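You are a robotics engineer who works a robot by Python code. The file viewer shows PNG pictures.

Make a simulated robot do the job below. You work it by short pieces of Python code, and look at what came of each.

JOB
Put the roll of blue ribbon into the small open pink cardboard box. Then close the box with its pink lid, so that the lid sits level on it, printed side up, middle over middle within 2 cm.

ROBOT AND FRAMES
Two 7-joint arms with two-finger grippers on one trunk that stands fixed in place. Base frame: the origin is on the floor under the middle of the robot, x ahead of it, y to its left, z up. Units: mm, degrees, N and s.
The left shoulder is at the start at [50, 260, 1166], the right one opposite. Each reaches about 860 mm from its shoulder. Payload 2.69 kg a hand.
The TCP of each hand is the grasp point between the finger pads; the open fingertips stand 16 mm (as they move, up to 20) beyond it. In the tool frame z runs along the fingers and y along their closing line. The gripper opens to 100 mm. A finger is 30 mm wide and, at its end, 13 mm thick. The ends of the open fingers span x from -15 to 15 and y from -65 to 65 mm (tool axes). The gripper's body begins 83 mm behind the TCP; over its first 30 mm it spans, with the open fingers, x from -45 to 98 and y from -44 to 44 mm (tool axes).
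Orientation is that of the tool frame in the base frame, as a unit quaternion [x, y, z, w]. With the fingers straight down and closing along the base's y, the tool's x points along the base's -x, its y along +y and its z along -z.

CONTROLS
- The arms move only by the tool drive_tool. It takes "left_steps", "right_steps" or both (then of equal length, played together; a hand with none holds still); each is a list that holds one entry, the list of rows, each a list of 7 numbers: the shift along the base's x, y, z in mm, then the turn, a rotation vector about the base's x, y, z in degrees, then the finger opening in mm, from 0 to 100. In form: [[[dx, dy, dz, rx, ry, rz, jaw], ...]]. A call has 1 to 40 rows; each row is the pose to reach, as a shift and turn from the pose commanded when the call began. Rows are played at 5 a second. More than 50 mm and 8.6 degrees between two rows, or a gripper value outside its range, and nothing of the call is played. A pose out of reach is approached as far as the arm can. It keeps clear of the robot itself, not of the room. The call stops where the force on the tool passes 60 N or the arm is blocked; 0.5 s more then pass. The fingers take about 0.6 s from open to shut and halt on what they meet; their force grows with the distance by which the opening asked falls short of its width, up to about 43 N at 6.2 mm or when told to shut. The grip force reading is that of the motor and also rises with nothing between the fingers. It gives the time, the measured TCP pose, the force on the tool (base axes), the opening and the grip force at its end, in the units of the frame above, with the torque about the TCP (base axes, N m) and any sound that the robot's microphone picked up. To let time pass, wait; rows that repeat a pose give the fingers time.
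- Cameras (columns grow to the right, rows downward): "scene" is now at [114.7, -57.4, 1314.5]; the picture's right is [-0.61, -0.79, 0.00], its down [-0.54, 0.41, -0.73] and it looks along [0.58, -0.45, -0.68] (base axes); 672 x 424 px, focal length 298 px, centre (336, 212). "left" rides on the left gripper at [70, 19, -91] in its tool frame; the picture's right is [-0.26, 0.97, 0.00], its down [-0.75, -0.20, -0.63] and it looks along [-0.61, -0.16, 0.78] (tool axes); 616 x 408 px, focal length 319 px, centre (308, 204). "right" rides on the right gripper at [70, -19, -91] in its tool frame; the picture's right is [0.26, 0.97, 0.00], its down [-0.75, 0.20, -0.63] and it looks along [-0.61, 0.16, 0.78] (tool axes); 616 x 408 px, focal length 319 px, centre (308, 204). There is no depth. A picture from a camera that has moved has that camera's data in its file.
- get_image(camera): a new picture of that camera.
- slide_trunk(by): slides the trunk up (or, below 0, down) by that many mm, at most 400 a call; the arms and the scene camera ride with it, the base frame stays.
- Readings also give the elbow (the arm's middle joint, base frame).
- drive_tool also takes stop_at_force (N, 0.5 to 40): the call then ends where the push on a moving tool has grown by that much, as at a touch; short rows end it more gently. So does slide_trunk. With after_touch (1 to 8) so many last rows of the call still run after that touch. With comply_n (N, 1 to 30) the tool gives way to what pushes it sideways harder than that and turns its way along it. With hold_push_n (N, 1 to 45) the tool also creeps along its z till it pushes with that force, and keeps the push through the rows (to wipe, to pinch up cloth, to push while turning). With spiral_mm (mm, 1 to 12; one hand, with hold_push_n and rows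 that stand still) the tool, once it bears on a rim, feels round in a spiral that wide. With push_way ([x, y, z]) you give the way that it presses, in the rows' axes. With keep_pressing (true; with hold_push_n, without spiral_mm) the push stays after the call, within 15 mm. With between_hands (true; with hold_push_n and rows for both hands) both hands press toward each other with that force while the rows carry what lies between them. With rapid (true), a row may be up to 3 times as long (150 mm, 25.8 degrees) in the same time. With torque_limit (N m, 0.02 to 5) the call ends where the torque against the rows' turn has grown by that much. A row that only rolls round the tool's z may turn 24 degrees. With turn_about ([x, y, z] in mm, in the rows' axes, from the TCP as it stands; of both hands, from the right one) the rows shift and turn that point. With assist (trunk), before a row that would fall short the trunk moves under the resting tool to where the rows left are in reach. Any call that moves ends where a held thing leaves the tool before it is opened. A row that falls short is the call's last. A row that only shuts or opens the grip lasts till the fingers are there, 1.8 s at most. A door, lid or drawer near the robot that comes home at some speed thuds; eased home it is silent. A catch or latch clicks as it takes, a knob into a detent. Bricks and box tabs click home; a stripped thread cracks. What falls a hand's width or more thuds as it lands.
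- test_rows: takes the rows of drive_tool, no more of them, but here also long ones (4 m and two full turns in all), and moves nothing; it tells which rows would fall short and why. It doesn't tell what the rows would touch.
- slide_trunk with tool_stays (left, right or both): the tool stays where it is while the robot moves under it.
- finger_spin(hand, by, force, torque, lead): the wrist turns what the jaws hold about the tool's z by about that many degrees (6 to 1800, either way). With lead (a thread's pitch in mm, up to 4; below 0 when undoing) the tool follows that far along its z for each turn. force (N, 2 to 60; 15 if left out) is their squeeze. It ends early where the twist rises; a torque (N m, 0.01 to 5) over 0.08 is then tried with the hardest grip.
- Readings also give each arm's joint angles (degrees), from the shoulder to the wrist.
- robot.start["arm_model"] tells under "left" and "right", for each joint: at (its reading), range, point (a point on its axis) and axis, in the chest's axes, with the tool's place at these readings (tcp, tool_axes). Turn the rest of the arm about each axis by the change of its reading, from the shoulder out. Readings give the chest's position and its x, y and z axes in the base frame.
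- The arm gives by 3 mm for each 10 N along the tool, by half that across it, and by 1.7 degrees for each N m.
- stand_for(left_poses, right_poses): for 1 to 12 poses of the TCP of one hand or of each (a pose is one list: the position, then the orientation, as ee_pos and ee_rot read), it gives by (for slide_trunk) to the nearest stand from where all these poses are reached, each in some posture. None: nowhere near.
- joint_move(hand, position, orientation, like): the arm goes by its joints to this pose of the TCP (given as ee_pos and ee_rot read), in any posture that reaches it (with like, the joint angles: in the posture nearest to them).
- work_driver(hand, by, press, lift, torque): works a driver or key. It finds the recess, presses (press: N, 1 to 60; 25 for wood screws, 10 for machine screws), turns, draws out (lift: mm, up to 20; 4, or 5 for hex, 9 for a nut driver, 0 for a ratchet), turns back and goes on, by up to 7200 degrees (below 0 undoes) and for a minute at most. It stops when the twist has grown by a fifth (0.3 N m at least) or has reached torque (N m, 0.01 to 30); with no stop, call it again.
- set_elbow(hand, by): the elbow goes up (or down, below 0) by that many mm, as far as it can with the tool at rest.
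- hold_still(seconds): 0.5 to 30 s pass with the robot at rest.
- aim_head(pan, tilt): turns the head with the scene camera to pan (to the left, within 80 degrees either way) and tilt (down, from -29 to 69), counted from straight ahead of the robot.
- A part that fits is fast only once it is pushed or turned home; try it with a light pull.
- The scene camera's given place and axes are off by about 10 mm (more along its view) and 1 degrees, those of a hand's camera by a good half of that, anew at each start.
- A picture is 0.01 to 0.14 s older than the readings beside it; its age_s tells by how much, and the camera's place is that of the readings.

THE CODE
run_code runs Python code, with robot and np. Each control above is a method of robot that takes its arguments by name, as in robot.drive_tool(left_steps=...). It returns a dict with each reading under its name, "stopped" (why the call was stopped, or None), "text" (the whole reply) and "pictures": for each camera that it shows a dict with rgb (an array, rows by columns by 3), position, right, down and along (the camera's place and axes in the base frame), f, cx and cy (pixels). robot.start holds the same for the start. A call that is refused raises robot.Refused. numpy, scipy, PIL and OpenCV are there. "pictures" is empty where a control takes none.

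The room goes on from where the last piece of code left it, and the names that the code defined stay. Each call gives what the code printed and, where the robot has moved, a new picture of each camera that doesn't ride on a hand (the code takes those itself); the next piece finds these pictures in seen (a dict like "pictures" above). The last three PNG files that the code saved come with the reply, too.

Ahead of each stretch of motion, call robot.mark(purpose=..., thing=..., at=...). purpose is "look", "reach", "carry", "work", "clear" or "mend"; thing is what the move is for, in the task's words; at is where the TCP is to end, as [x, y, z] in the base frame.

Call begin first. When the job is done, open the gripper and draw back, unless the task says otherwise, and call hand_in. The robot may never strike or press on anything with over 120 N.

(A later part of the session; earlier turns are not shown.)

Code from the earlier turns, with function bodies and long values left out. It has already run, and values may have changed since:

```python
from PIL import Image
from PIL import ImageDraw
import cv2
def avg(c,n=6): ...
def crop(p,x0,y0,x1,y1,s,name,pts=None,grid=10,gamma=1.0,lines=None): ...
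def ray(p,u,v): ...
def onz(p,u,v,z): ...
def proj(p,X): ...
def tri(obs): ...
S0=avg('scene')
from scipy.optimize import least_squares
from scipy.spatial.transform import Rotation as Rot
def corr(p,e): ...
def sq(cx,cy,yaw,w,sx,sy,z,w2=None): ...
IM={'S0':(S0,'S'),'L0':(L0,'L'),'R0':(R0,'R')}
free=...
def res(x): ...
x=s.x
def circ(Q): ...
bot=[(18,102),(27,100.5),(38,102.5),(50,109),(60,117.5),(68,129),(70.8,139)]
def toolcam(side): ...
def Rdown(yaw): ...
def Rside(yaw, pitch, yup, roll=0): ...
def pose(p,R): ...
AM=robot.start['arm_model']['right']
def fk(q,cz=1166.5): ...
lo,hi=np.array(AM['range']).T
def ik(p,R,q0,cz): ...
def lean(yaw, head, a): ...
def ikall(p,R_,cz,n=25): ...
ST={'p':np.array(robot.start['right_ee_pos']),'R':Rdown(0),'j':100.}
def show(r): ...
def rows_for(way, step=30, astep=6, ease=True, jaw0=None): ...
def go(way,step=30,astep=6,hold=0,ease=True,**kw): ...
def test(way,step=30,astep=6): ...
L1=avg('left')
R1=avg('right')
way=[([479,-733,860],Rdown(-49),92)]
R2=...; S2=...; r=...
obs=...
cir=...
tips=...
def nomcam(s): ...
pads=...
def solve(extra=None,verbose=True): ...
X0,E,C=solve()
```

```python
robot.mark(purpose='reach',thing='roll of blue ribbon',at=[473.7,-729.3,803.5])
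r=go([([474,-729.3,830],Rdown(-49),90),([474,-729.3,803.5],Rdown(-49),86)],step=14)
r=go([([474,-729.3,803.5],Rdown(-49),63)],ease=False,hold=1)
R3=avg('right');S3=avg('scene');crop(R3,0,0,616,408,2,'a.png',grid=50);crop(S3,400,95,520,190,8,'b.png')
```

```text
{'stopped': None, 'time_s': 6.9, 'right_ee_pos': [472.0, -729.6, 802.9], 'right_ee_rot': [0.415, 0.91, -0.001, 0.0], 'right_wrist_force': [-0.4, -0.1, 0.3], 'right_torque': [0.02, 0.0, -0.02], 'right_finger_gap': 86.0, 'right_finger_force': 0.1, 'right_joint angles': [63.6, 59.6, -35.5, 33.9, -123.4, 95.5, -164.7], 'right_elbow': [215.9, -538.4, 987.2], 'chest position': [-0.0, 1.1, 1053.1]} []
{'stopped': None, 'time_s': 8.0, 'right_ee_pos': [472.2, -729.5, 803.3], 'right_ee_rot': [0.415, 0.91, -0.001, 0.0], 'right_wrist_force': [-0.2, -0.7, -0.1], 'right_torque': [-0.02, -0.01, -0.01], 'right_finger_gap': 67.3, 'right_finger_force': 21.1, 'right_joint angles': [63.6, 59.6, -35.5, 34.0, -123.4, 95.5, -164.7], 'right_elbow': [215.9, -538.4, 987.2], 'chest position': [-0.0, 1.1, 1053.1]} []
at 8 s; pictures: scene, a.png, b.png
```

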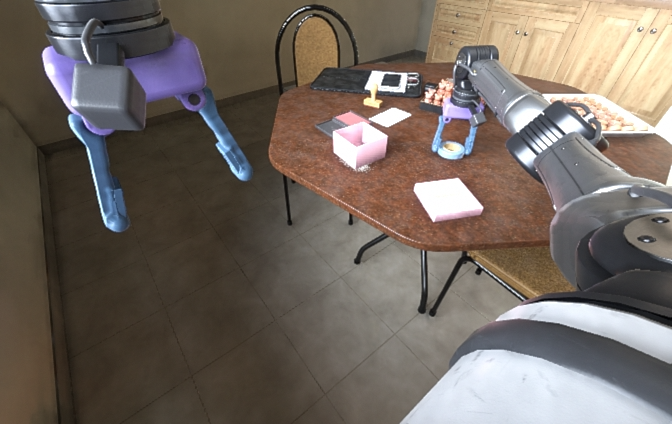

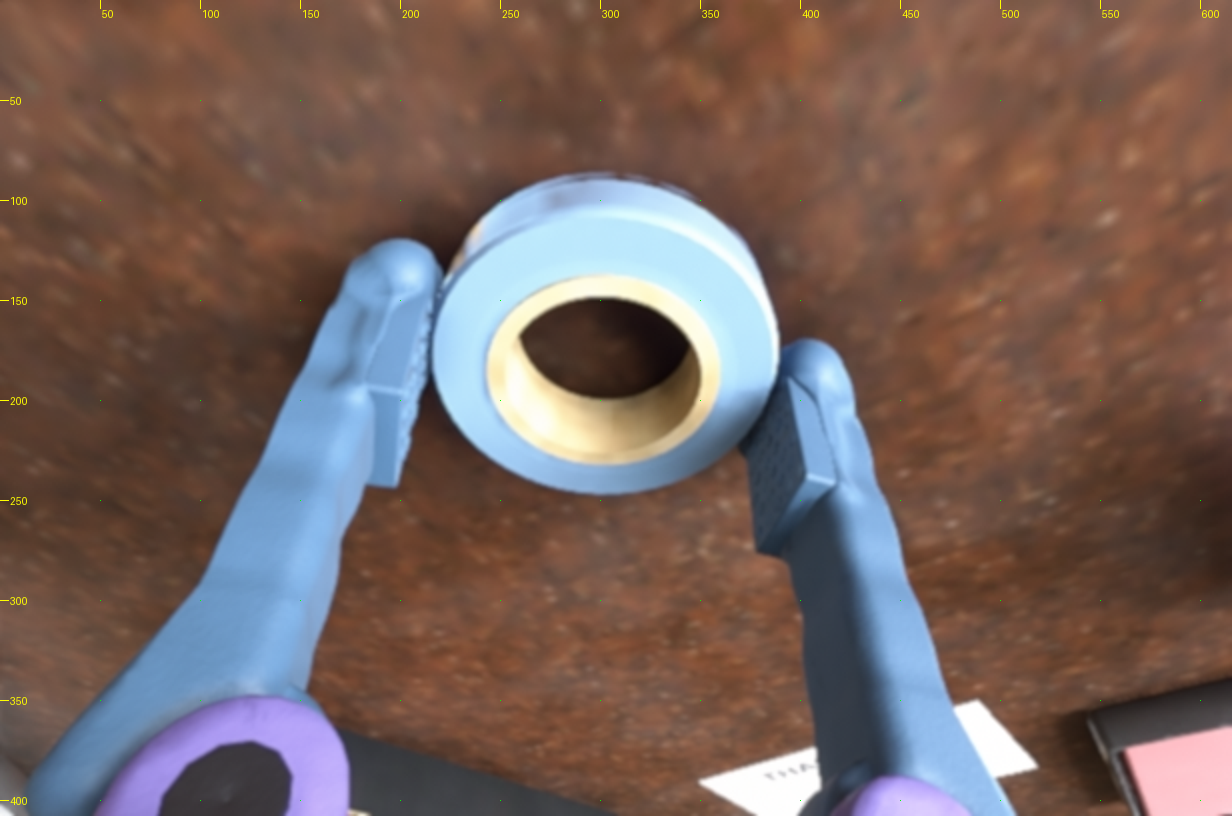

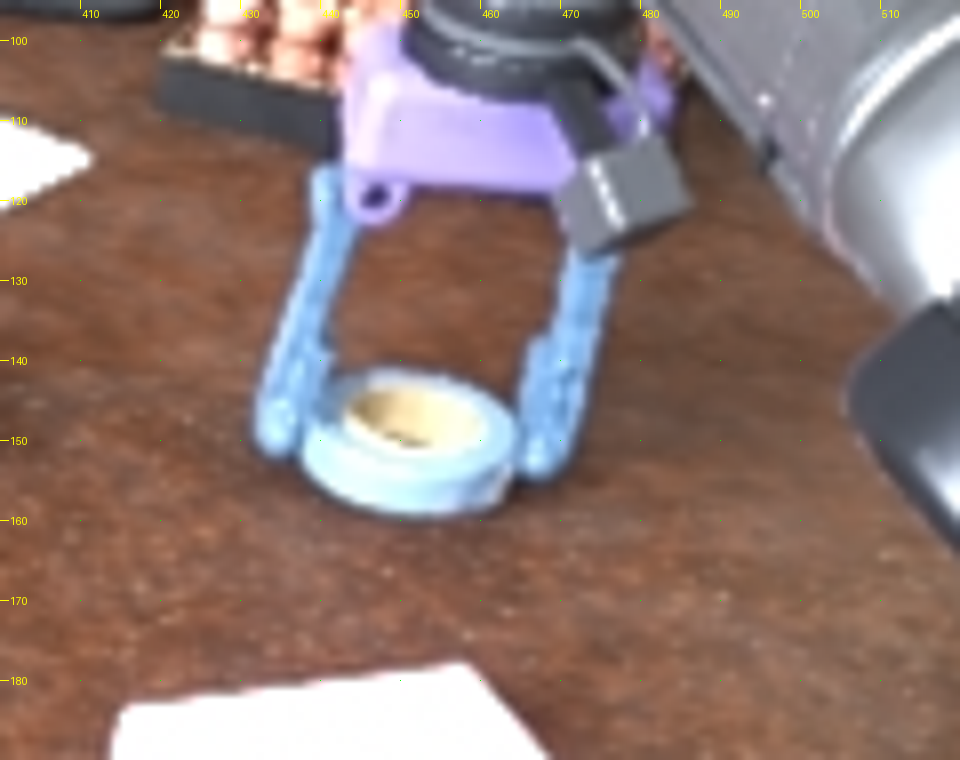

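```python
ST['p']=np.array([472.5,-729.8,803.3])
robot.mark(purpose='carry',thing='roll of blue ribbon',at=[621,-531,806])
way=[([474,-726,840],Rdown(-49),63),([520,-668,888],Rdown(-49),63),([580,-588,890],Rdown(-49),63),([621,-531,880],Rdown(-49),63)]
if test(way):
    r=go(way,step=28)
    R4=avg('right');S4=avg('scene');L4=avg('left');crop(R4,0,0,616,408,2,'a.png',grid=50);crop(S4,310,70,430,180,8,'b.png',gamma=1.4);crop(L4,0,230,140,380,7,'c.png',gamma=1.4)
```

```text
every row is in reach
{'stopped': None, 'time_s': 10.9, 'right_ee_pos': [622.4, -531.4, 879.1], 'right_ee_rot': [0.415, 0.91, -0.001, 0.0], 'right_wrist_force': [-1.3, -0.9, 0.0], 'right_torque': [0.0, 0.0, 0.02], 'right_finger_gap': 67.3, 'right_finger_force': 20.1, 'right_joint angles': [79.6, 37.1, -41.4, 33.7, -131.0, 104.4, -143.5], 'right_elbow': [317.9, -448.5, 1018.0], 'chest position': [-0.5, -0.0, 1050.7]} []
at 11 s; pictures: scene, a.png, b.png, c.png
```

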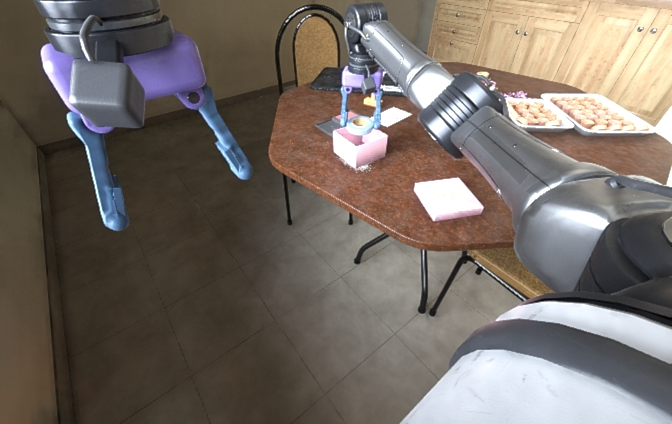

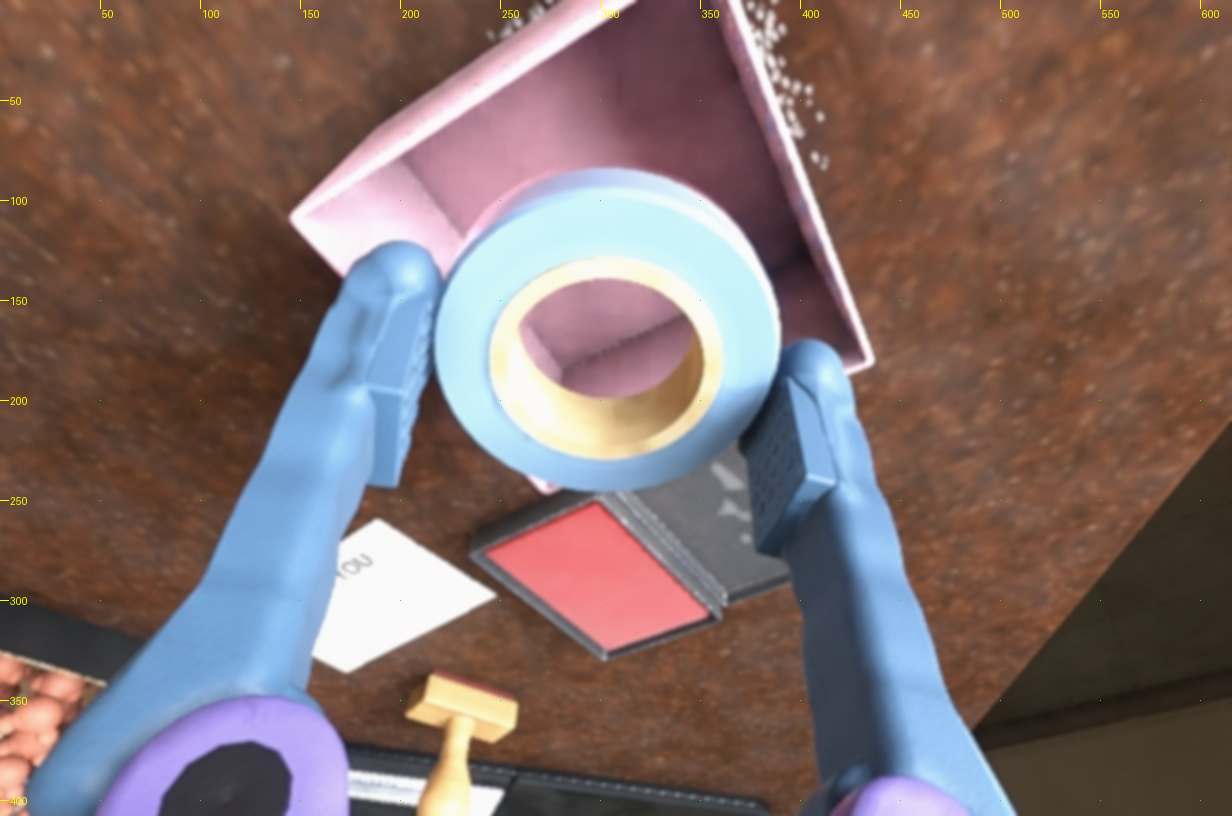

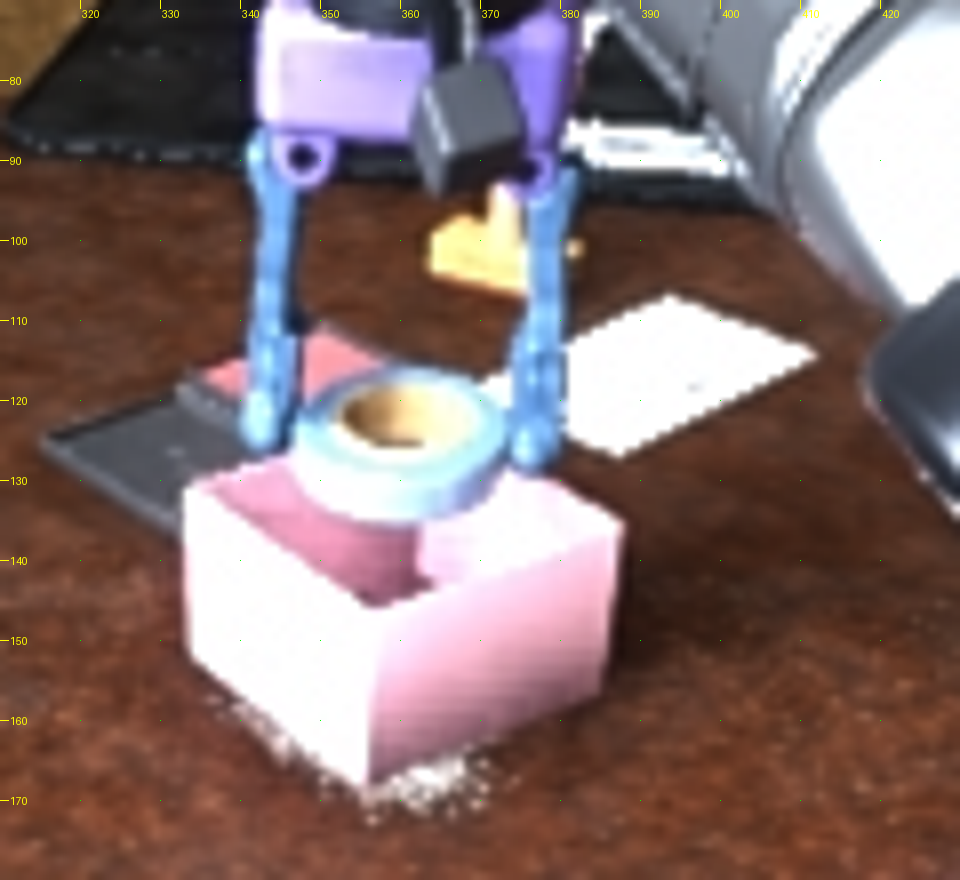

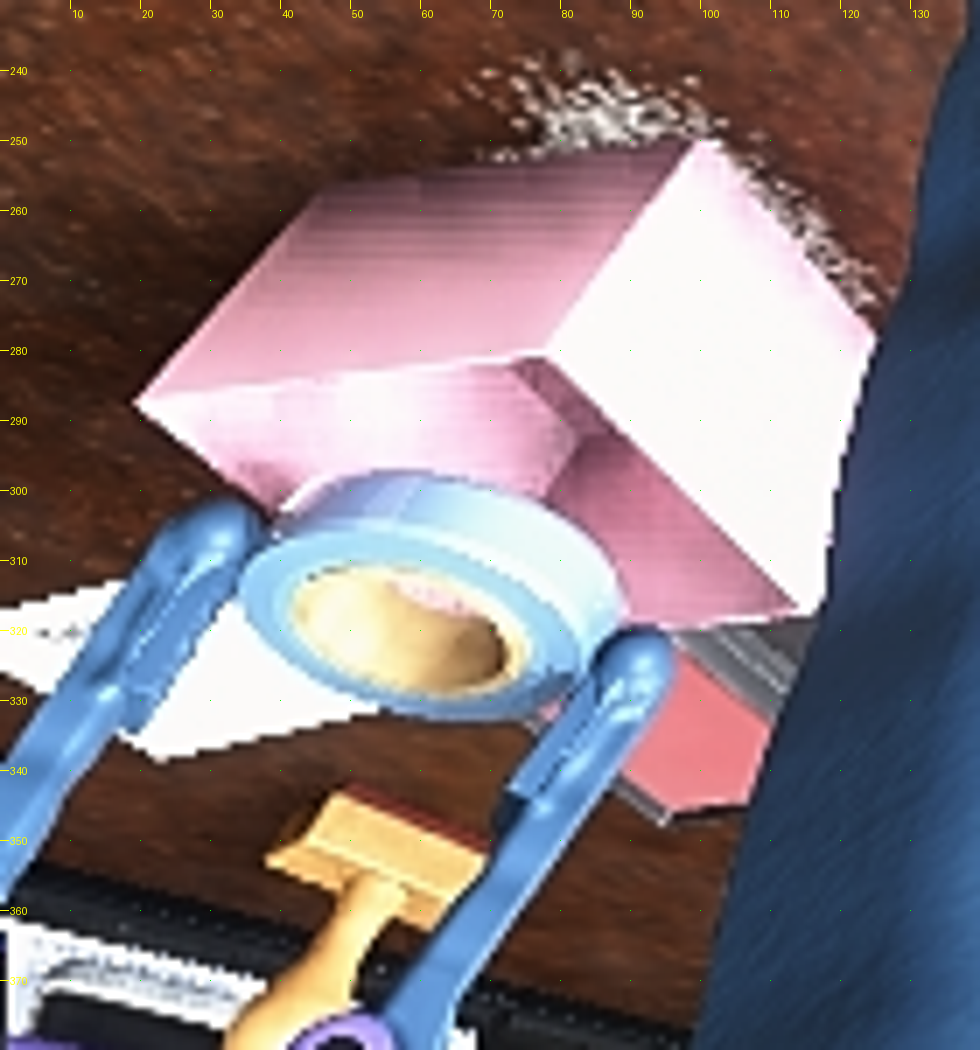

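```python
IM.update(R4=(R4,'R'),R3=(R3,'R'),S4=(S4,'S'),L4=(L4,'L'))
obs+=[('R4','b',-1,-1,1,144,108.5),('R4','b',1,1,1,437.5,182),('R4','b',1,-1,1,272.5,247.5),('R4','b',-1,-1,0,187,64.5),
('S4','b',-1,1,1,356.7,146.3),('S4','b',1,1,1,333,130.6),('S4','b',-1,-1,1,387.8,135.2),('S4','b',-1,1,0,355.7,168.8),('S4','b',1,1,0,333.6,152),('S4','b',-1,-1,0,385,156.5),
('L4','b',-1,1,1,77.8,280.4),('L4','b',-1,-1,1,18.8,287.4),('L4','b',-1,1,0,100.5,249.7),('L4','b',-1,-1,0,47.3,256.3),('L4','b',1,1,1,116,317.8)]
free[1]+=[('R4',188.5,259),('R3',489,349.5)];free[2]+=[('R4',173,336.5)];free[3]+=[('R4',249,297.5),('R3',519.5,383.5)];free[0]+=[('R3',348.5,390.5)]
t4=[622.4,-531.4,879.1]
tips+=[('S4',t4,Rdown(-49),[7.5,41.2,12],342.7,123.7),('S4',t4,Rdown(-49),[7.5,-41.2,12],376.3,125.7),('L4',t4,Rdown(-49),[7.5,41.2,12],91.3,324.3),('L4',t4,Rdown(-49),[7.5,-41.2,12],31.3,306)]
X0,E,C=solve()
b=X0[19:24];ZT=X0[18]
for q in [(144,108.5),(437.5,182),(272.5,247.5)]: print(onz(corr(R4,E['R']),*q,ZT+b[4]))
def loop(m,z,dw=0): return [sq(m[0],m[1],m[2],m[3]+dw,sx,sy,z) for sx,sy in[(1,1),(1,-1),(-1,-1),(-1,1),(1,1)]]
crop(R4,130,0,450,260,4,'a.png',lines=[proj(C['R4'],loop(b,ZT+b[4])),proj(C['R4'],loop(b,ZT+b[4],-4)),proj(C['R4'],loop(b,ZT+2,-4))])
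```

```text
77.92085959211971
366
[[ -1.9    0.43 -13.05   0.44   0.36   0.66]
 [  0.71  -3.16   1.19   0.36  -0.6   -0.27]
 [  3.08  -0.52  -3.7   -0.5   -0.32  -0.49]]
[[1.65 1.02 1.51 0.1  0.13 0.11]
 [0.5  0.8  1.41 0.11 0.1  0.1 ]
 [0.52 0.83 1.15 0.09 0.12 0.1 ]]
[ 780.94  620.79 -530.96   -4.15   98.75   62.34  353.31 -549.24  -26.82  106.24   20.29]
[0.98 0.99 0.91 0.15 0.29 0.31 0.81 0.67 0.16 0.3  0.43]
[ 473.24 -729.36   17.2    33.92   22.95   18.8    10.28   50.69    4.32   10.26   42.99  -22.  ]
[0.89 1.   0.65 0.26 0.24 0.15]
[ 568.43 -575.57  843.28]
[ 674.03 -485.27  843.28]
[ 666.74 -583.18  843.28]
at 11 s; pictures: a.png
```

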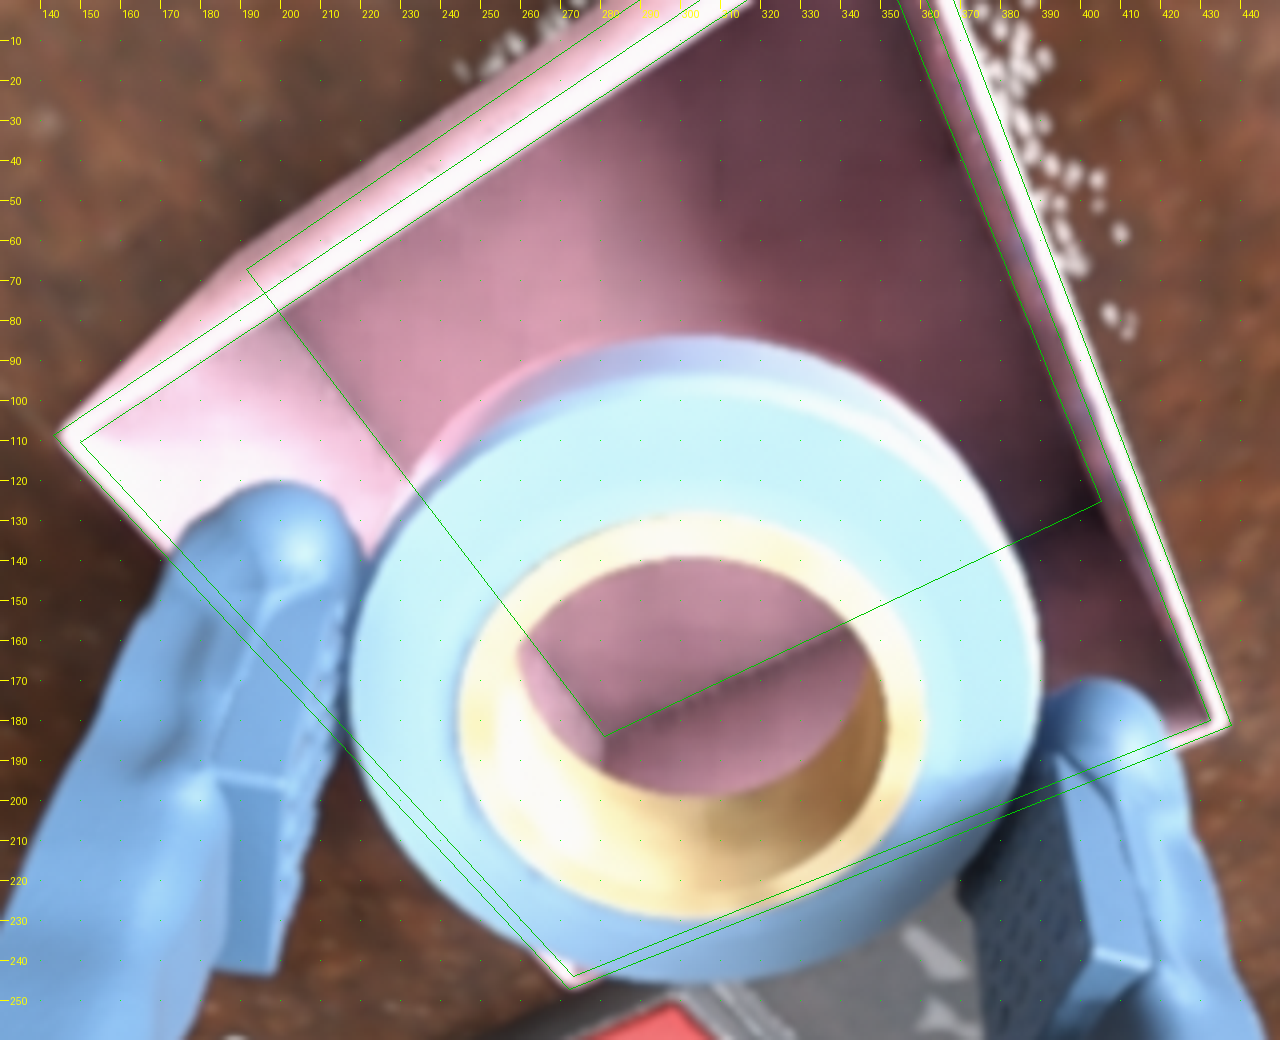

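```python
robot.mark(purpose='carry',thing='roll of blue ribbon',at=[620.5,-530.5,806])
r=go([([620.3,-530.5,862],Rdown(-49),63),([620.5,-530.5,806],Rdown(-49),63)],step=11)
if not r['stopped'] and abs(r['right_wrist_force'][2])<12:
    robot.mark(purpose='clear',thing='roll of blue ribbon',at=[620.5,-530.5,900])
    r=go([([620.5,-530.5,806],Rdown(-49),73)],ease=False,hold=1)
R5=avg('right');S5=avg('scene');crop(R5,0,0,616,408,2,'a.png',grid=50,lines=[proj(corr(R5,E['R']),loop(b,ZT+b[4]))]);crop(S5,310,70,430,180,8,'b.png',gamma=1.4)
```

```text
{'stopped': None, 'time_s': 13.0, 'right_ee_pos': [622.4, -532.0, 808.8], 'right_ee_rot': [0.415, 0.91, 0.001, -0.001], 'right_wrist_force': [1.1, -1.9, 5.1], 'right_torque': [0.1, 0.14, 0.05], 'right_finger_gap': 67.3, 'right_finger_force': 20.5, 'right_joint angles': [72.8, 37.2, -41.9, 33.3, -128.9, 97.4, -143.4], 'right_elbow': [312.4, -447.7, 986.6], 'chest position': [-0.7, 0.3, 1050.8]} []
{'stopped': None, 'time_s': 14.1, 'right_ee_pos': [622.4, -531.7, 808.7], 'right_ee_rot': [0.415, 0.91, 0.001, -0.001], 'right_wrist_force': [-0.7, 0.8, -0.3], 'right_torque': [0.0, 0.04, -0.01], 'right_finger_gap': 73.4, 'right_finger_force': 0.0, 'right_joint angles': [72.7, 37.3, -41.9, 33.6, -128.8, 97.6, -143.3], 'right_elbow': [312.4, -447.7, 986.6], 'chest position': [-0.4, 0.1, 1050.7]} []
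at 14 s; pictures: scene, a.png, b.png
```

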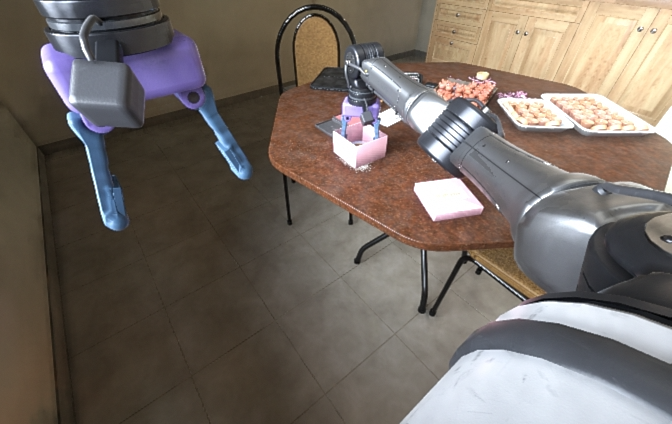

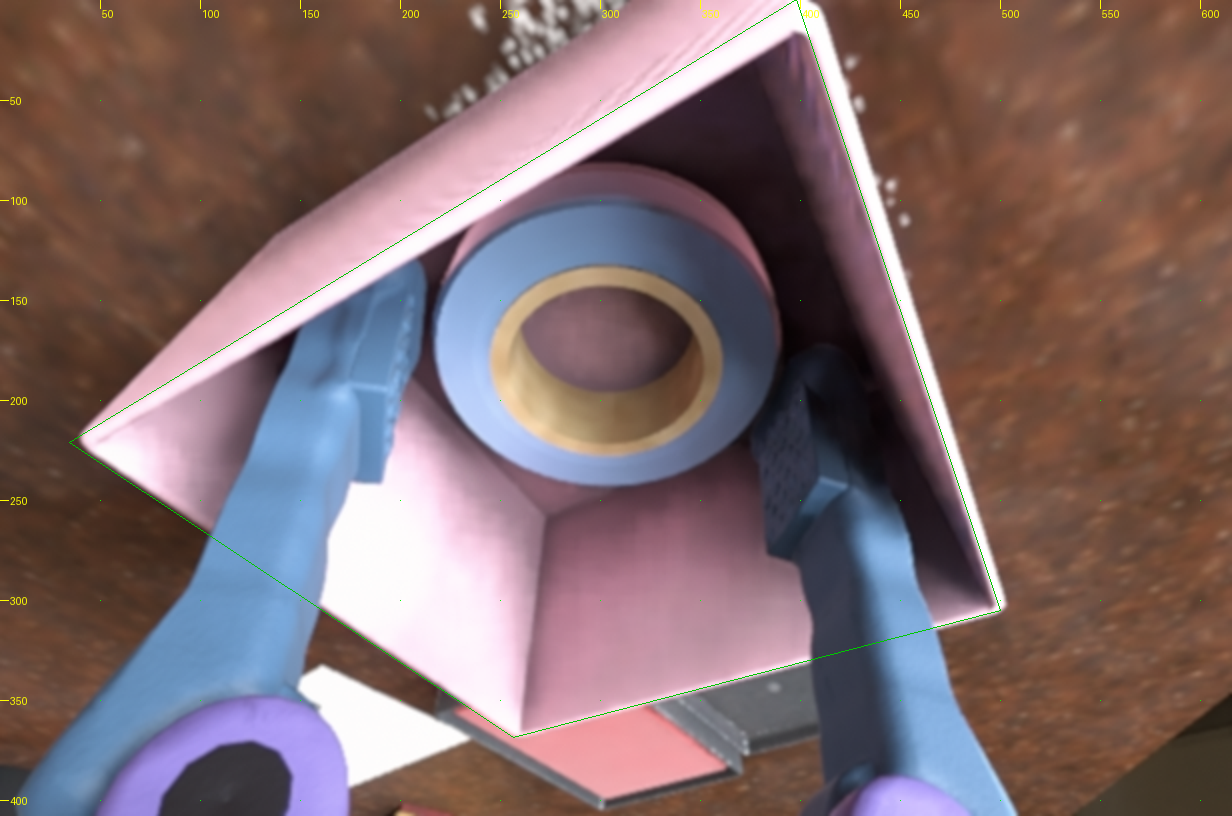

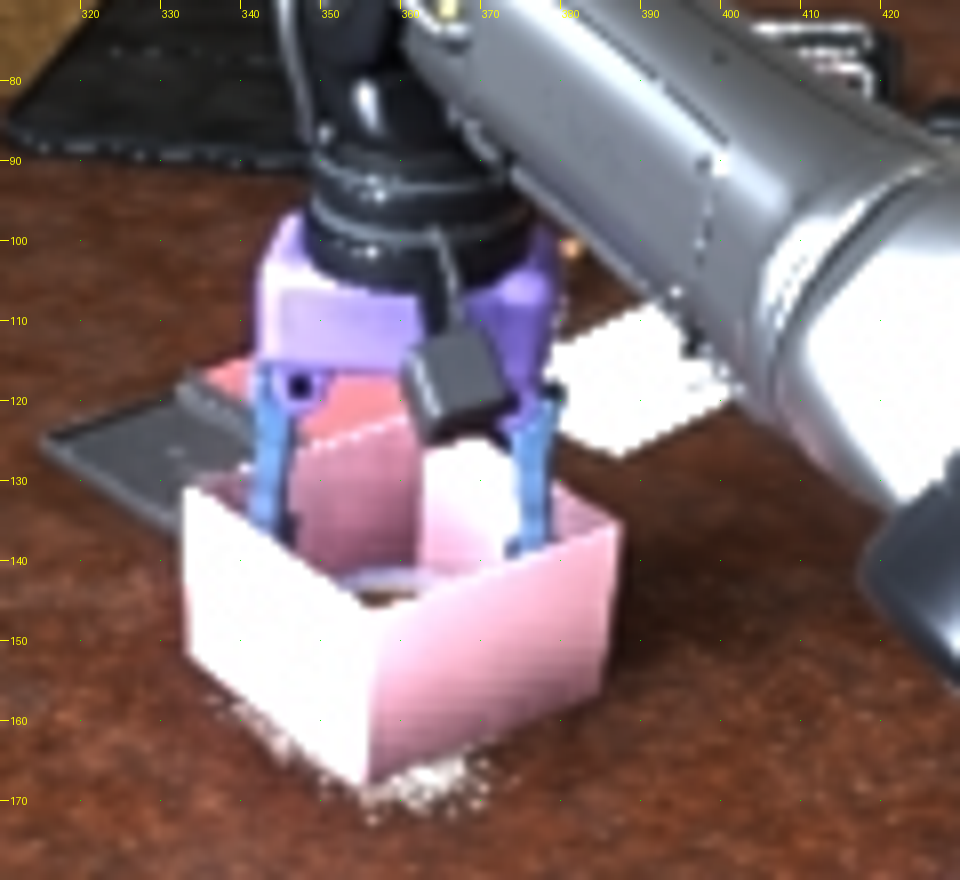

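```python
def ortho(p,z,x0,x1,y0,y1,s=3,gamma=.8):
    xs=np.arange(x1,x0,-1/s);ys=np.arange(y1,y0,-1/s)
    Y,X=np.meshgrid(ys,xs);uv=proj(p,np.stack([X,Y,np.full_like(X,z)],-1)).astype(np.float32)-.5
    a=cv2.remap(p['rgb'],uv[...,0],uv[...,1],cv2.INTER_CUBIC);a=(255*(a/255.)**gamma).astype(np.uint8)
    im=Image.fromarray(a);d=ImageDraw.Draw(im)
    for x_ in range(int(x0//20+1)*20,int(x1),20):
        d.text((2,(x1-x_)*s-5),str(x_),fill=(255,255,0))
        for y_ in range(int(y0//20+1)*20,int(y1),20):
            d.ellipse([(y1-y_)*s-1,(x1-x_)*s-1,(y1-y_)*s+1,(x1-x_)*s+1],fill=(0,255,0));d.text(((y1-y_)*s-10,2),str(y_),fill=(255,255,0))
    return im
ortho(C['S0'],ZT,140,480,-680,-340).save('a.png')
ortho(C['R1'],ZT,140,480,-680,-340).save('b.png')
crop(S0,380,240,600,340,6,'c.png',gamma=.7)
```

```text
at 14 s; pictures: a.png, b.png, c.png
```

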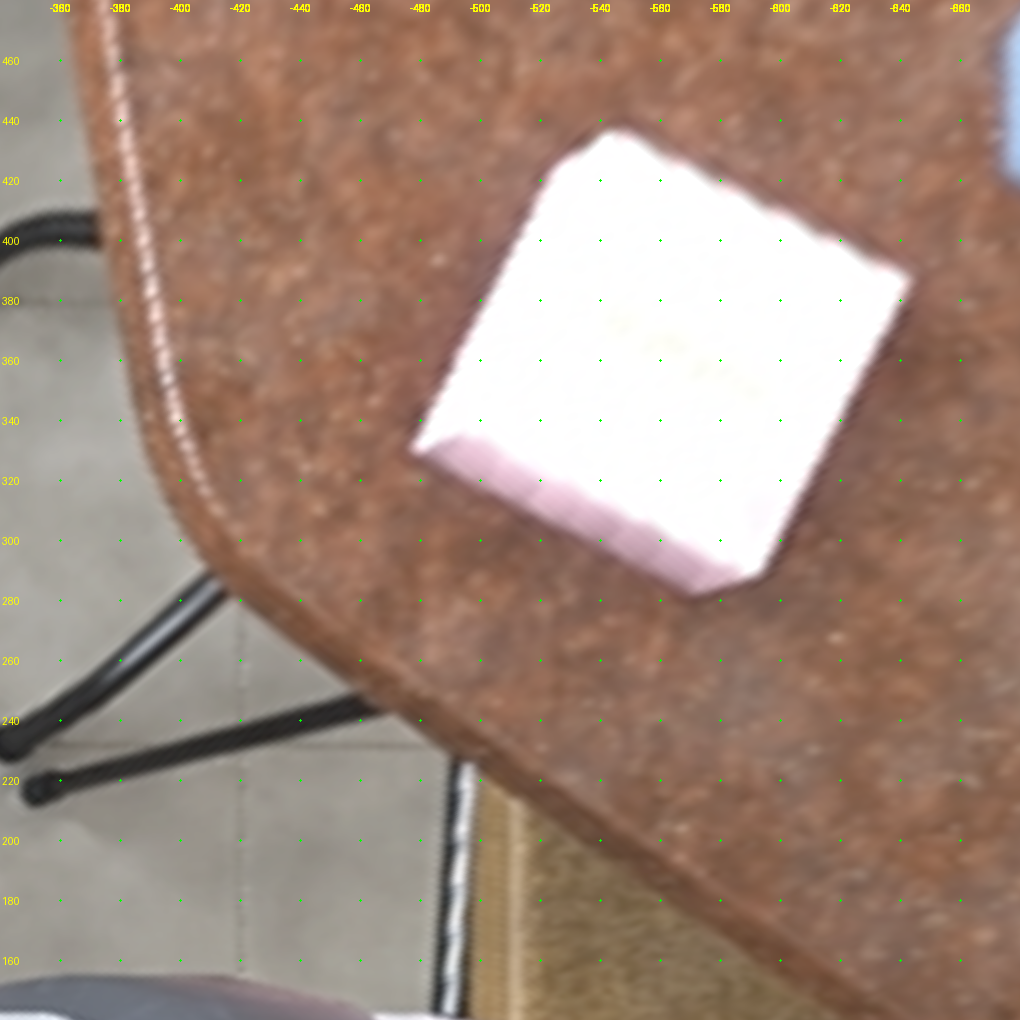

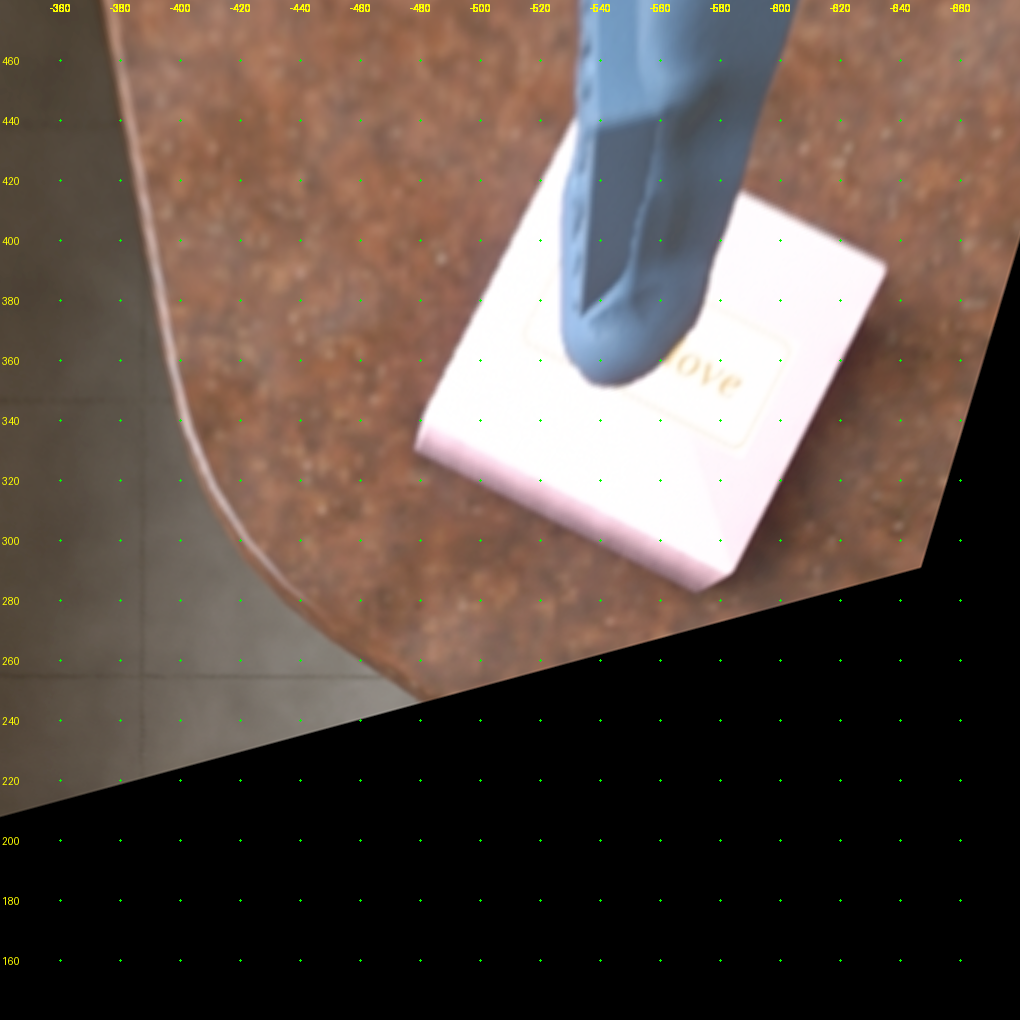

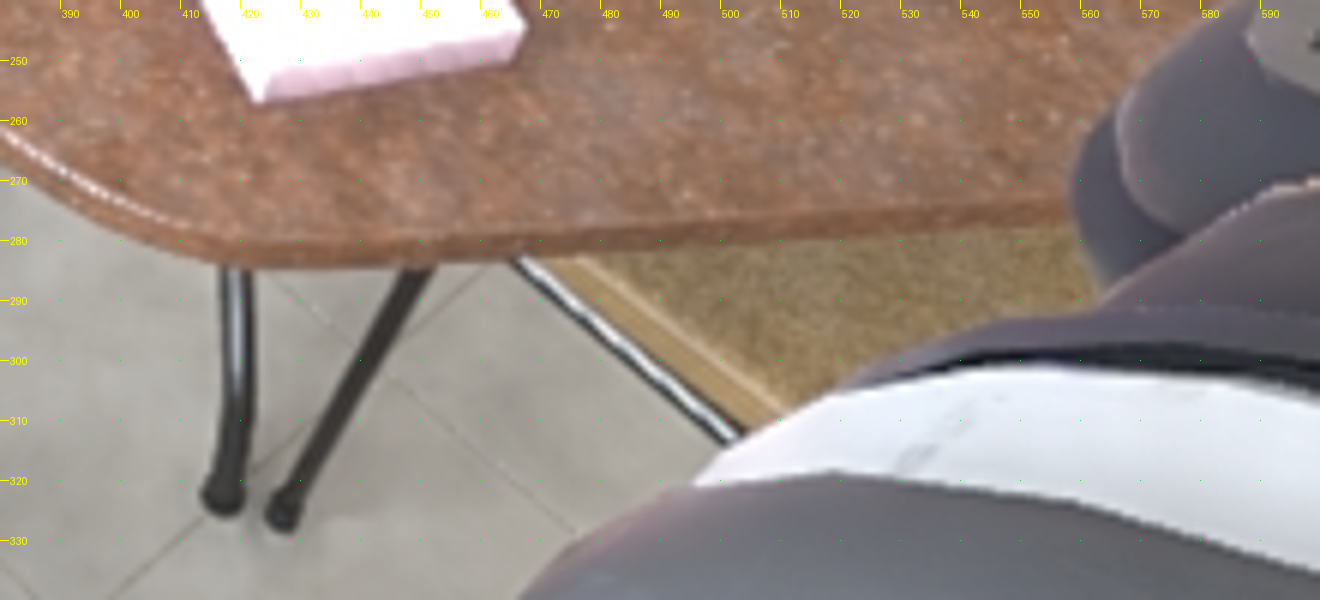

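```python
def u(a): return np.array([np.cos(np.radians(a)),np.sin(np.radians(a)),0])
def overhang(P): return (np.array(P)[:2]-[260,-461])@u(146)[:2]
l=X0[24:29]
# arc push: lid turns from -26.8 to yawE while moving along its own axis
def lidpath(Ltot,dyaw,n=20):
    c=np.array([l[0],l[1],0]);out=[(c.copy(),l[2])]
    for i in range(n):
        y=l[2]+dyaw*(i+.5)/n;c=c-u(y)*Ltot/n;out.append((c.copy(),l[2]+dyaw*(i+1)/n))
    return out
for Lt,dy in((100,-8),(96,-15),(94,-20)):
    c,y=lidpath(Lt,dy)[-1];print(Lt,dy,c,y,'centre',overhang(c),'NR',sq(c[0],c[1],y,106.2,-1,-1,0),overhang(sq(c[0],c[1],y,106.2,-1,-1,0)),'NL',overhang(sq(c[0],c[1],y,106.2,-1,1,0)))
c,y=lidpath(96,-15)[-1];K=sq(c[0],c[1],y,106.2,-1,-1,791);h=y+45
def testlong(way,dz=0):
    rows=[[*map(float,np.array(p)-ST['p']-[0,0,dz]),*map(float,np.degrees((R_*ST['R'].inv()).as_rotvec())),float(j)] for p,R_,j in way]
    return robot.test_rows(right_steps=[rows])['text']
Z=np.array([0,0,1.])
for dz in (100,150,205):
  for yup in (1,-1):
    p0=np.array([l[0],l[1],803])+u(l[2])*82;p1=c+u(y)*68+803*Z
    way=[([620,-530,806+dz],Rdown(-49),73),(p0+40*Z,Rdown(l[2]),73),(p0,Rdown(l[2]),73),(p1,Rdown(y),73),(p1+60*Z,Rdown(y),73)]
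    Ra,Rb=Rdown(y),Rside(h,0,yup);rv=(Rb*Ra.inv()).as_rotvec()
    pb=K-u(h)*50+40*Z
    for t in(.25,.5,.75,1): way.append((p1+60*Z+(pb-p1-60*Z)*t,Rot.from_rotvec(rv*t)*Ra,50))
    way+=[(K-u(h)*45,Rb,50),(K-u(h)*5,Rb,50),(K+60*Z,Rb,20)]
    print(dz,yup,np.degrees(np.linalg.norm(rv)),testlong(way,dz))
    for hh,P_ in((41,[570,-575,875]),(-49,[575,-478,875])):
        print('    ',hh,testlong(way+[(np.array(P_)+25*Z,Rside(hh,14,yup),20),(P_,Rside(hh,14,yup),20)],dz))
```

```text
100 -8 [ 267.5  -498.06    0.  ] -34.8162575501179 centre -26.93935977085061 NR [ 193.59 -511.33    0.  ] 26.91170903266468 NL 25.398794464076882
96 -15 [ 274.25 -495.28    0.  ] -41.8162575501179 centre -30.978828249509736 NR [ 199.27 -499.45    0.  ] 28.849259344839403 NL 14.406410923627694
94 -20 [ 278.44 -493.2     0.  ] -46.8162575501179 centre -33.29240881716997 NR [ 203.38 -490.82    0.  ] 30.263599071204087 NL 6.705764407277899
100 1 98.42105811814943 right hand would fall short: row 8, 9, 10, 11, 12 (row 8: joint 2, 7 at its end (1 is at the shoulder); short by 30.0 mm and 16.0 degrees; another posture of the arm reaches the last pose; with assist the robot looks for a place from which the rows are in reach)
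     41 right hand would fall short: row 8, 9, 10, 11, 12, 13, 14 (row 8: joint 2, 7 at its end (1 is at the shoulder); short by 30.0 mm and 16.0 degrees; another posture of the arm reaches the last pose; with assist the robot looks for a place from which the rows are in reach)
     -49 right hand would fall short: row 8, 9, 10, 11, 12, 13, 14 (row 8: joint 2, 7 at its end (1 is at the shoulder); short by 30.0 mm and 16.0 degrees; another posture of the arm reaches the last pose; with assist the robot looks for a place from which the rows are in reach)
100 -1 148.60028519008097 right hand would fall short: row 7, 8, 9, 10, 11, 12 (row 7: joint 2, 4, 5 at its end (1 is at the shoulder); short by 18.0 mm and 15.0 degrees; another posture of the arm reaches the last pose; with assist the robot looks for a place from which the rows are in reach)
     41 right hand would fall short: row 7, 8, 9, 10, 11, 12, 13, 14 (row 7: joint 2, 4, 5 at its end (1 is at the shoulder); short by 18.0 mm and 15.0 degrees; another posture of the arm reaches the last pose; with assist the robot looks for a place from which the rows are in reach)
     -49 right hand would fall short: row 7, 8, 9, 10, 11, 12, 13, 14 (row 7: joint 2, 4, 5 at its end (1 is at the shoulder); short by 18.0 mm and 15.0 degrees; another posture of the arm reaches the last pose; with assist the robot looks for a place from which the rows are in reach)
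150 1 98.42105811814943 right hand would fall short: row 8, 9, 10, 11, 12 (row 8: joint 2, 7 at its end (1 is at the shoulder); short by 34.0 mm and 18.0 degrees; another posture of the arm reaches the last pose; with assist the robot looks for a place from which the rows are in reach)
     41 right hand would fall short: row 8, 9, 10, 11, 12, 13, 14 (row 8: joint 2, 7 at its end (1 is at the shoulder); short by 34.0 mm and 18.0 degrees; another posture of the arm reaches the last pose; with assist the robot looks for a place from which the rows are in reach)
     -49 right hand would fall short: row 8, 9, 10, 11, 12, 13, 14 (row 8: joint 2, 7 at its end (1 is at the shoulder); short by 34.0 mm and 18.0 degrees; another posture of the arm reaches the last pose; with assist the robot looks for a place from which the rows are in reach)
150 -1 148.60028519008097 right hand would fall short: row 7, 8, 9, 10, 11, 12 (row 7: joint 5 at its end (1 is at the shoulder); short by 35.0 mm and 29.0 degrees; another posture of the arm reaches the last pose; with assist the robot looks for a place from which the rows are in reach)
     41 right hand would fall short: row 7, 8, 9, 10, 11, 12, 13, 14 (row 7: joint 5 at its end (1 is at the shoulder); short by 35.0 mm and 29.0 degrees; another posture of the arm reaches the last pose; with assist the robot looks for a place from which the rows are in reach)
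     -49 right hand would fall short: row 7, 8, 9, 10, 11, 12, 13, 14 (row 7: joint 5 at its end (1 is at the shoulder); short by 35.0 mm and 29.0 degrees; another posture of the arm reaches the last pose; with assist the robot looks for a place from which the rows are in reach)
205 1 98.42105811814943 right hand would fall short: row 8, 9, 10, 11, 12 (row 8: joint 2, 7 at its end (1 is at the shoulder); short by 40.0 mm and 21.0 degrees; another posture of the arm reaches the last pose; with assist the robot looks for a place from which the rows are in reach)
     41 right hand would fall short: row 8, 9, 10, 11, 12, 13, 14 (row 8: joint 2, 7 at its end (1 is at the shoulder); short by 40.0 mm and 21.0 degrees; the last pose is in reach with the trunk moved by -50.0 mm; with assist the robot looks for a place from which the rows are in reach)
     -49 right hand would fall short: row 8, 9, 10, 11, 12, 13, 14 (row 8: joint 2, 7 at its end (1 is at the shoulder); short by 40.0 mm and 21.0 degrees; another posture of the arm reaches the last pose; with assist the robot looks for a place from which the rows are in reach)
205 -1 148.60028519008097 right hand would fall short: row 7, 8, 9, 10, 11, 12 (row 7: joint 5 at its end (1 is at the shoulder); short by 41.0 mm and 33.0 degrees; another posture of the arm reaches the last pose; with assist the robot looks for a place from which the rows are in reach)
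     41 right hand would fall short: row 7, 8, 9, 10, 11, 12, 13, 14 (row 7: joint 5 at its end (1 is at the shoulder); short by 41.0 mm and 33.0 degrees; the last pose is in reach with the trunk moved by -50.0 mm; with assist the robot looks for a place from which the rows are in reach)
     -49 right hand would fall short: row 7, 8, 9, 10, 11, 12, 13 (row 7: joint 5 at its end (1 is at the shoulder); short by 41.0 mm and 33.0 degrees; another posture of the arm reaches the last pose; with assist the robot looks for a place from which the rows are in reach)
at 14 s; pictures: scene
```

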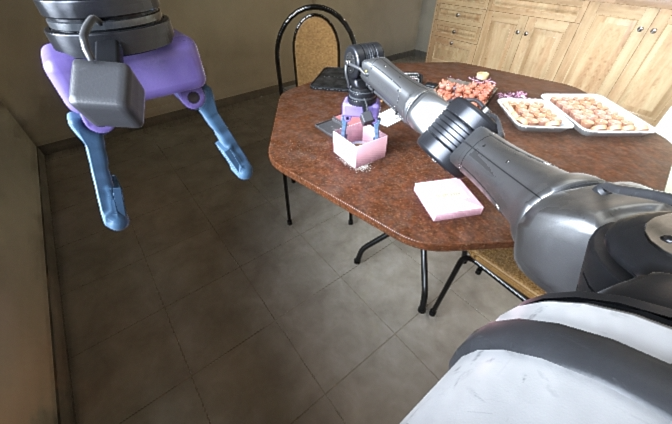

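```python
AX=[np.array(a)/np.linalg.norm(a) for a in AM['axis']]
# zero-posture model
def chain(q):
    Rm=Rot.identity();ax=[]
    for i in range(7):
        ax.append(Rm.apply(AX[i]));Rm=Rm*Rot.from_rotvec(AX[i]*np.radians(q[i]-AM['at'][i]))
    return np.array(ax)
print(chain(np.zeros(7)));t,r_,pts=fk(np.zeros(7),0);print(t,r_.as_matrix(),pts)
```

```text
[[ 0. -1.  0.]
 [-1.  0. -0.]
 [-0. -0. -1.]
 [-0. -1.  0.]
 [-0. -0. -1.]
 [-0. -1.  0.]
 [-0. -0. -1.]]
[  49.91 -259.9  -854.97] [[-1.  0. -0.]
 [ 0.  1. -0.]
 [ 0. -0. -1.]] [[  50.   -191.4     0.  ]
 [  50.   -260.      0.  ]
 [  49.99 -260.04  -99.01]
 [  70.08 -260.01 -330.04]
 [  50.19 -260.   -432.4 ]
 [  50.08 -259.95 -649.97]
 [  50.   -259.93 -704.97]]
at 14 s; pictures: none, as the robot has not moved
```

```python
from scipy.optimize import brentq
import warnings;warnings.filterwarnings('ignore')
RT0=Rot.from_quat([0,1,0,0])
def w0(q4): return np.array([20,0,-330.])+Rot.from_euler('y',-q4,degrees=True).apply([-20,0,-320.])
def wrap(a): return (np.array(a)+180)%360-180
def aik(p,R_,cz,sw,flip=False):
    Sh=np.array([50,-260,cz]);W=np.array(p)-R_.apply([0,0,205])-Sh;d=np.linalg.norm(W)
    q4=brentq(lambda a:np.linalg.norm(w0(a))-d,7.1,179)
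    a=w0(q4)/d;e=np.array([20,0,-330.]);e=e-a*(e@a);e/=np.linalg.norm(e)
    A_=W/d;up=np.array([0,0,1.]);up=up-A_*(up@A_);up/=np.linalg.norm(up)
    E_=Rot.from_rotvec(A_*np.radians(sw)).apply(up)
    R3=Rot.from_matrix(np.stack([A_,E_,np.cross(A_,E_)],1)@np.stack([a,e,np.cross(a,e)],1).T)
    q123=-R3.as_euler('YXZ',degrees=True)
    alt=wrap([q123[0]+180,180-q123[1],q123[2]+180])
    m=lambda q:min((q-lo[:3]).min(),(hi[:3]-q).min())
    Rw=(R3*Rot.from_euler('y',-q4,degrees=True)).inv()*R_*RT0.inv()
    w=-Rw.as_euler('ZYZ',degrees=True)
    if not flip: w=wrap([w[0]+180,-w[1],w[2]+180])
    return np.r_[q123,q4,w],alt,Sh+R3.apply([20,0,-330.])
def tab(name,p,R_,cz,sws=(0,30,60,90,120,150,180)):
    print(name,np.round(p),cz)
    for sw in sws:
        q,alt,el=aik(p,R_,cz,sw);print('  ',sw,q.round(),alt.round(),el.round())
cz=1250
tab('push end',c+u(y)*68+803*Z,Rdown(y),cz)
tab('pre-pinch',K-u(h)*40,Rside(h,0,1),cz)
tab('pre-pinch h-33',np.array([190,-450,791]),Rside(-33,0,1),cz)
tab('box41',[570,-575,875],Rside(41,14,1),cz-60)
tab('box-49',[575,-478,875],Rside(-49,14,1),cz)
```

```text
push end [ 325. -541.  803.] 1250
   0 [112.  43. 164.  97.   0.   9. 176.] [-68. 137. -16.] [ 276. -491. 1321.]
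   30 [ 117.   65. -179.   97.  -79.   26. -123.] [-63. 115.   1.] [ 183. -560. 1295.]
   60 [  64.   85. -106.   97.  -99.   48. -122.] [-116.   95.   74.] [  92. -587. 1223.]
   90 [ -19.   68.   -4.   97. -115.   70. -130.] [161. 112. 176.] [  28. -565. 1125.]
   120 [ -16.   46.   14.   97. -132.   89. -143.] [ 164.  134. -166.] [   7. -501. 1028.]
   150 [  -6.   25.   29.   97. -154.  103. -161.] [ 174.  155. -151.] [  37. -410.  956.]
   180 [   8.    8.   45.   97. -180.  108.  176.] [-172.  172. -135.] [ 107. -319.  930.]
pre-pinch [ 159. -502.  791.] 1250
   0 [-42.  61. -44.  77.  66.  86.  82.] [138. 119. 136.] [ -56. -540. 1110.]
   30 [-55.  44. -10.  77.  41.  71.  93.] [125. 136. 170.] [-136. -487. 1098.]
   60 [-54.  26.  14.  77.  10.  63. 112.] [ 126.  154. -166.] [-179. -408. 1063.]
   90 [-47.   9.  35.  77. -23.  65. 133.] [ 133.  171. -145.] [-174. -323. 1015.]
   120 [-33.  -4.  58.  77. -51.  77. 149.] [ 147. -176. -122.] [-122. -257.  968.]
   150 [-16.  -9.  84.  77. -75.  93. 157.] [ 164. -171.  -96.] [ -37. -226.  933.]
   180 [  3.  -7. 111.  77. -99. 112. 158.] [-177. -173.  -69.] [  58. -238.  920.]
pre-pinch h-33 [ 190 -450  791] 1250
   0 [-30.  51. -53.  95.  99.  97.  52.] [150. 129. 127.] [ -51. -507. 1055.]
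   30 [-48.  34. -20.  95.  78.  74.  53.] [132. 146. 160.] [-145. -437. 1049.]
   60 [-52.  12.   2.  95.  54.  54.  63.] [ 128.  168. -178.] [-191. -330. 1034.]
   90 [-47.  -9.  23.  95.  17.  41.  88.] [ 133. -171. -157.] [-177. -215. 1014.]
   120 [-34. -27.  48.  95. -29.  43. 122.] [ 146. -153. -132.] [-106. -123.  993.]
   150 [-11. -37.  81.  95. -62.  59. 142.] [ 169. -143.  -99.] [  1. -78. 978.]
   180 [ 16. -33. 117.  95. -84.  81. 149.] [-164. -147.  -63.] [118. -94. 972.]
box41 [ 570 -575  875] 1190
   0 [  76.   49. -169.   31.   78.   82.  140.] [-104.  131.   11.] [ 256. -508. 1117.]
   30 [  70.   56. -135.   31.   49.   75.  144.] [-110.  124.   45.] [ 227. -527. 1109.]
   60 [ 56.  60. -95.  31.  18.  70. 151.] [-124.  120.   85.] [ 202. -535. 1086.]
   90 [ 42.  57. -53.  31. -14.  70. 160.] [-138.  123.  127.] [ 186. -530. 1055.]
   120 [ 34.  51. -18.  31. -45.  74. 167.] [-146.  129.  162.] [ 184. -513. 1024.]
   150 [ 33.  43.  11.  31. -75.  81. 171.] [-147.  137. -169.] [ 196. -489. 1002.]
   180 [  37.   36.   38.   31. -104.   89.  171.] [-143.  144. -142.] [ 220. -465.  994.]
box-49 [ 575 -478  875] 1250
   0 [  91.   10.  180.   82. -139.   69.   84.] [-89. 170.  -0.] [ 376. -316. 1237.]
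   30 [  87.   29. -156.   82. -157.   80.   66.] [-93. 151.  24.] [ 342. -411. 1217.]
   60 [  72.   43. -123.   82. -177.   84.   47.] [-108.  137.   57.] [ 285. -475. 1160.]
   90 [ 45.  48. -81.  82. 163.  82.  27.] [-135.  132.   99.] [ 218. -491. 1083.]
   120 [ 21.  38. -42.  82. 145.  73.   9.] [-159.  142.  138.] [ 161. -454. 1006.]
   150 [ 11.  21. -14.  82. 128.  59.  -7.] [-169.  159.  166.] [ 128. -374.  950.]
   180 [ 10.   2.  10.  82. 114.  42. -20.] [-170.  178. -170.] [ 129. -274.  929.]
at 14 s; pictures: none, as the robot has not moved
```

```python
robot.mark(purpose='clear',thing='roll of blue ribbon',at=[621,-531,897])
r=robot.slide_trunk(by=90);show(r)
ST['p']=(np.array(r['right_ee_pos'])+ST['p']+90*Z)/2
R6=avg('right');S6=avg('scene');L6=avg('left');crop(R6,0,0,616,408,2,'a.png',grid=50,lines=[proj(corr(R6,E['R']),loop(b,ZT+b[4]))])
p0=np.array([l[0],l[1],805.5])+u(l[2])*80
robot.mark(purpose='reach',thing='pink lid',at=list(map(float,p0)))
way=[([530,-558,893],Rdown(-38),68),(p0+u(l[2])*12+45*Z,Rdown(l[2]-1),64),(p0,Rdown(l[2]),64)]
if test(way,step=24):
    r=go(way,step=24)
    R7=avg('right');S7=avg('scene');crop(R7,0,0,616,408,2,'b.png',grid=50,lines=[proj(corr(R7,E['R']),loop(l,ZT+l[4])[:2])]);crop(S7,380,130,520,260,8,'c.png')
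```

```text
{'stopped': None, 'time_s': 15.8, 'right_ee_pos': [621.8, -532.5, 897.2], 'right_ee_rot': [0.414, 0.91, 0.001, -0.001], 'right_wrist_force': [0.1, 0.3, 0.2], 'right_torque': [0.03, 0.0, 0.03], 'right_finger_gap': 73.4, 'right_finger_force': 0.0, 'right_joint angles': [72.8, 37.1, -41.8, 33.2, -129.0, 97.4, -143.5], 'right_elbow': [311.8, -449.6, 1076.5], 'chest position': [-0.2, 0.1, 1141.3]} []
every row is in reach
{'stopped': None, 'time_s': 18.6, 'right_ee_pos': [424.7, -586.6, 808.5], 'right_ee_rot': [0.234, 0.972, 0.0, 0.0], 'right_wrist_force': [0.2, 0.9, 0.9], 'right_torque': [0.0, -0.02, 0.03], 'right_finger_gap': 63.3, 'right_finger_force': 0.1, 'right_joint angles': [24.9, 74.2, -31.5, 83.0, -103.7, 82.8, -151.7], 'right_elbow': [112.2, -574.8, 1057.7], 'chest position': [-0.2, 0.1, 1141.0]} []
at 19 s; pictures: scene, a.png, b.png, c.png
```

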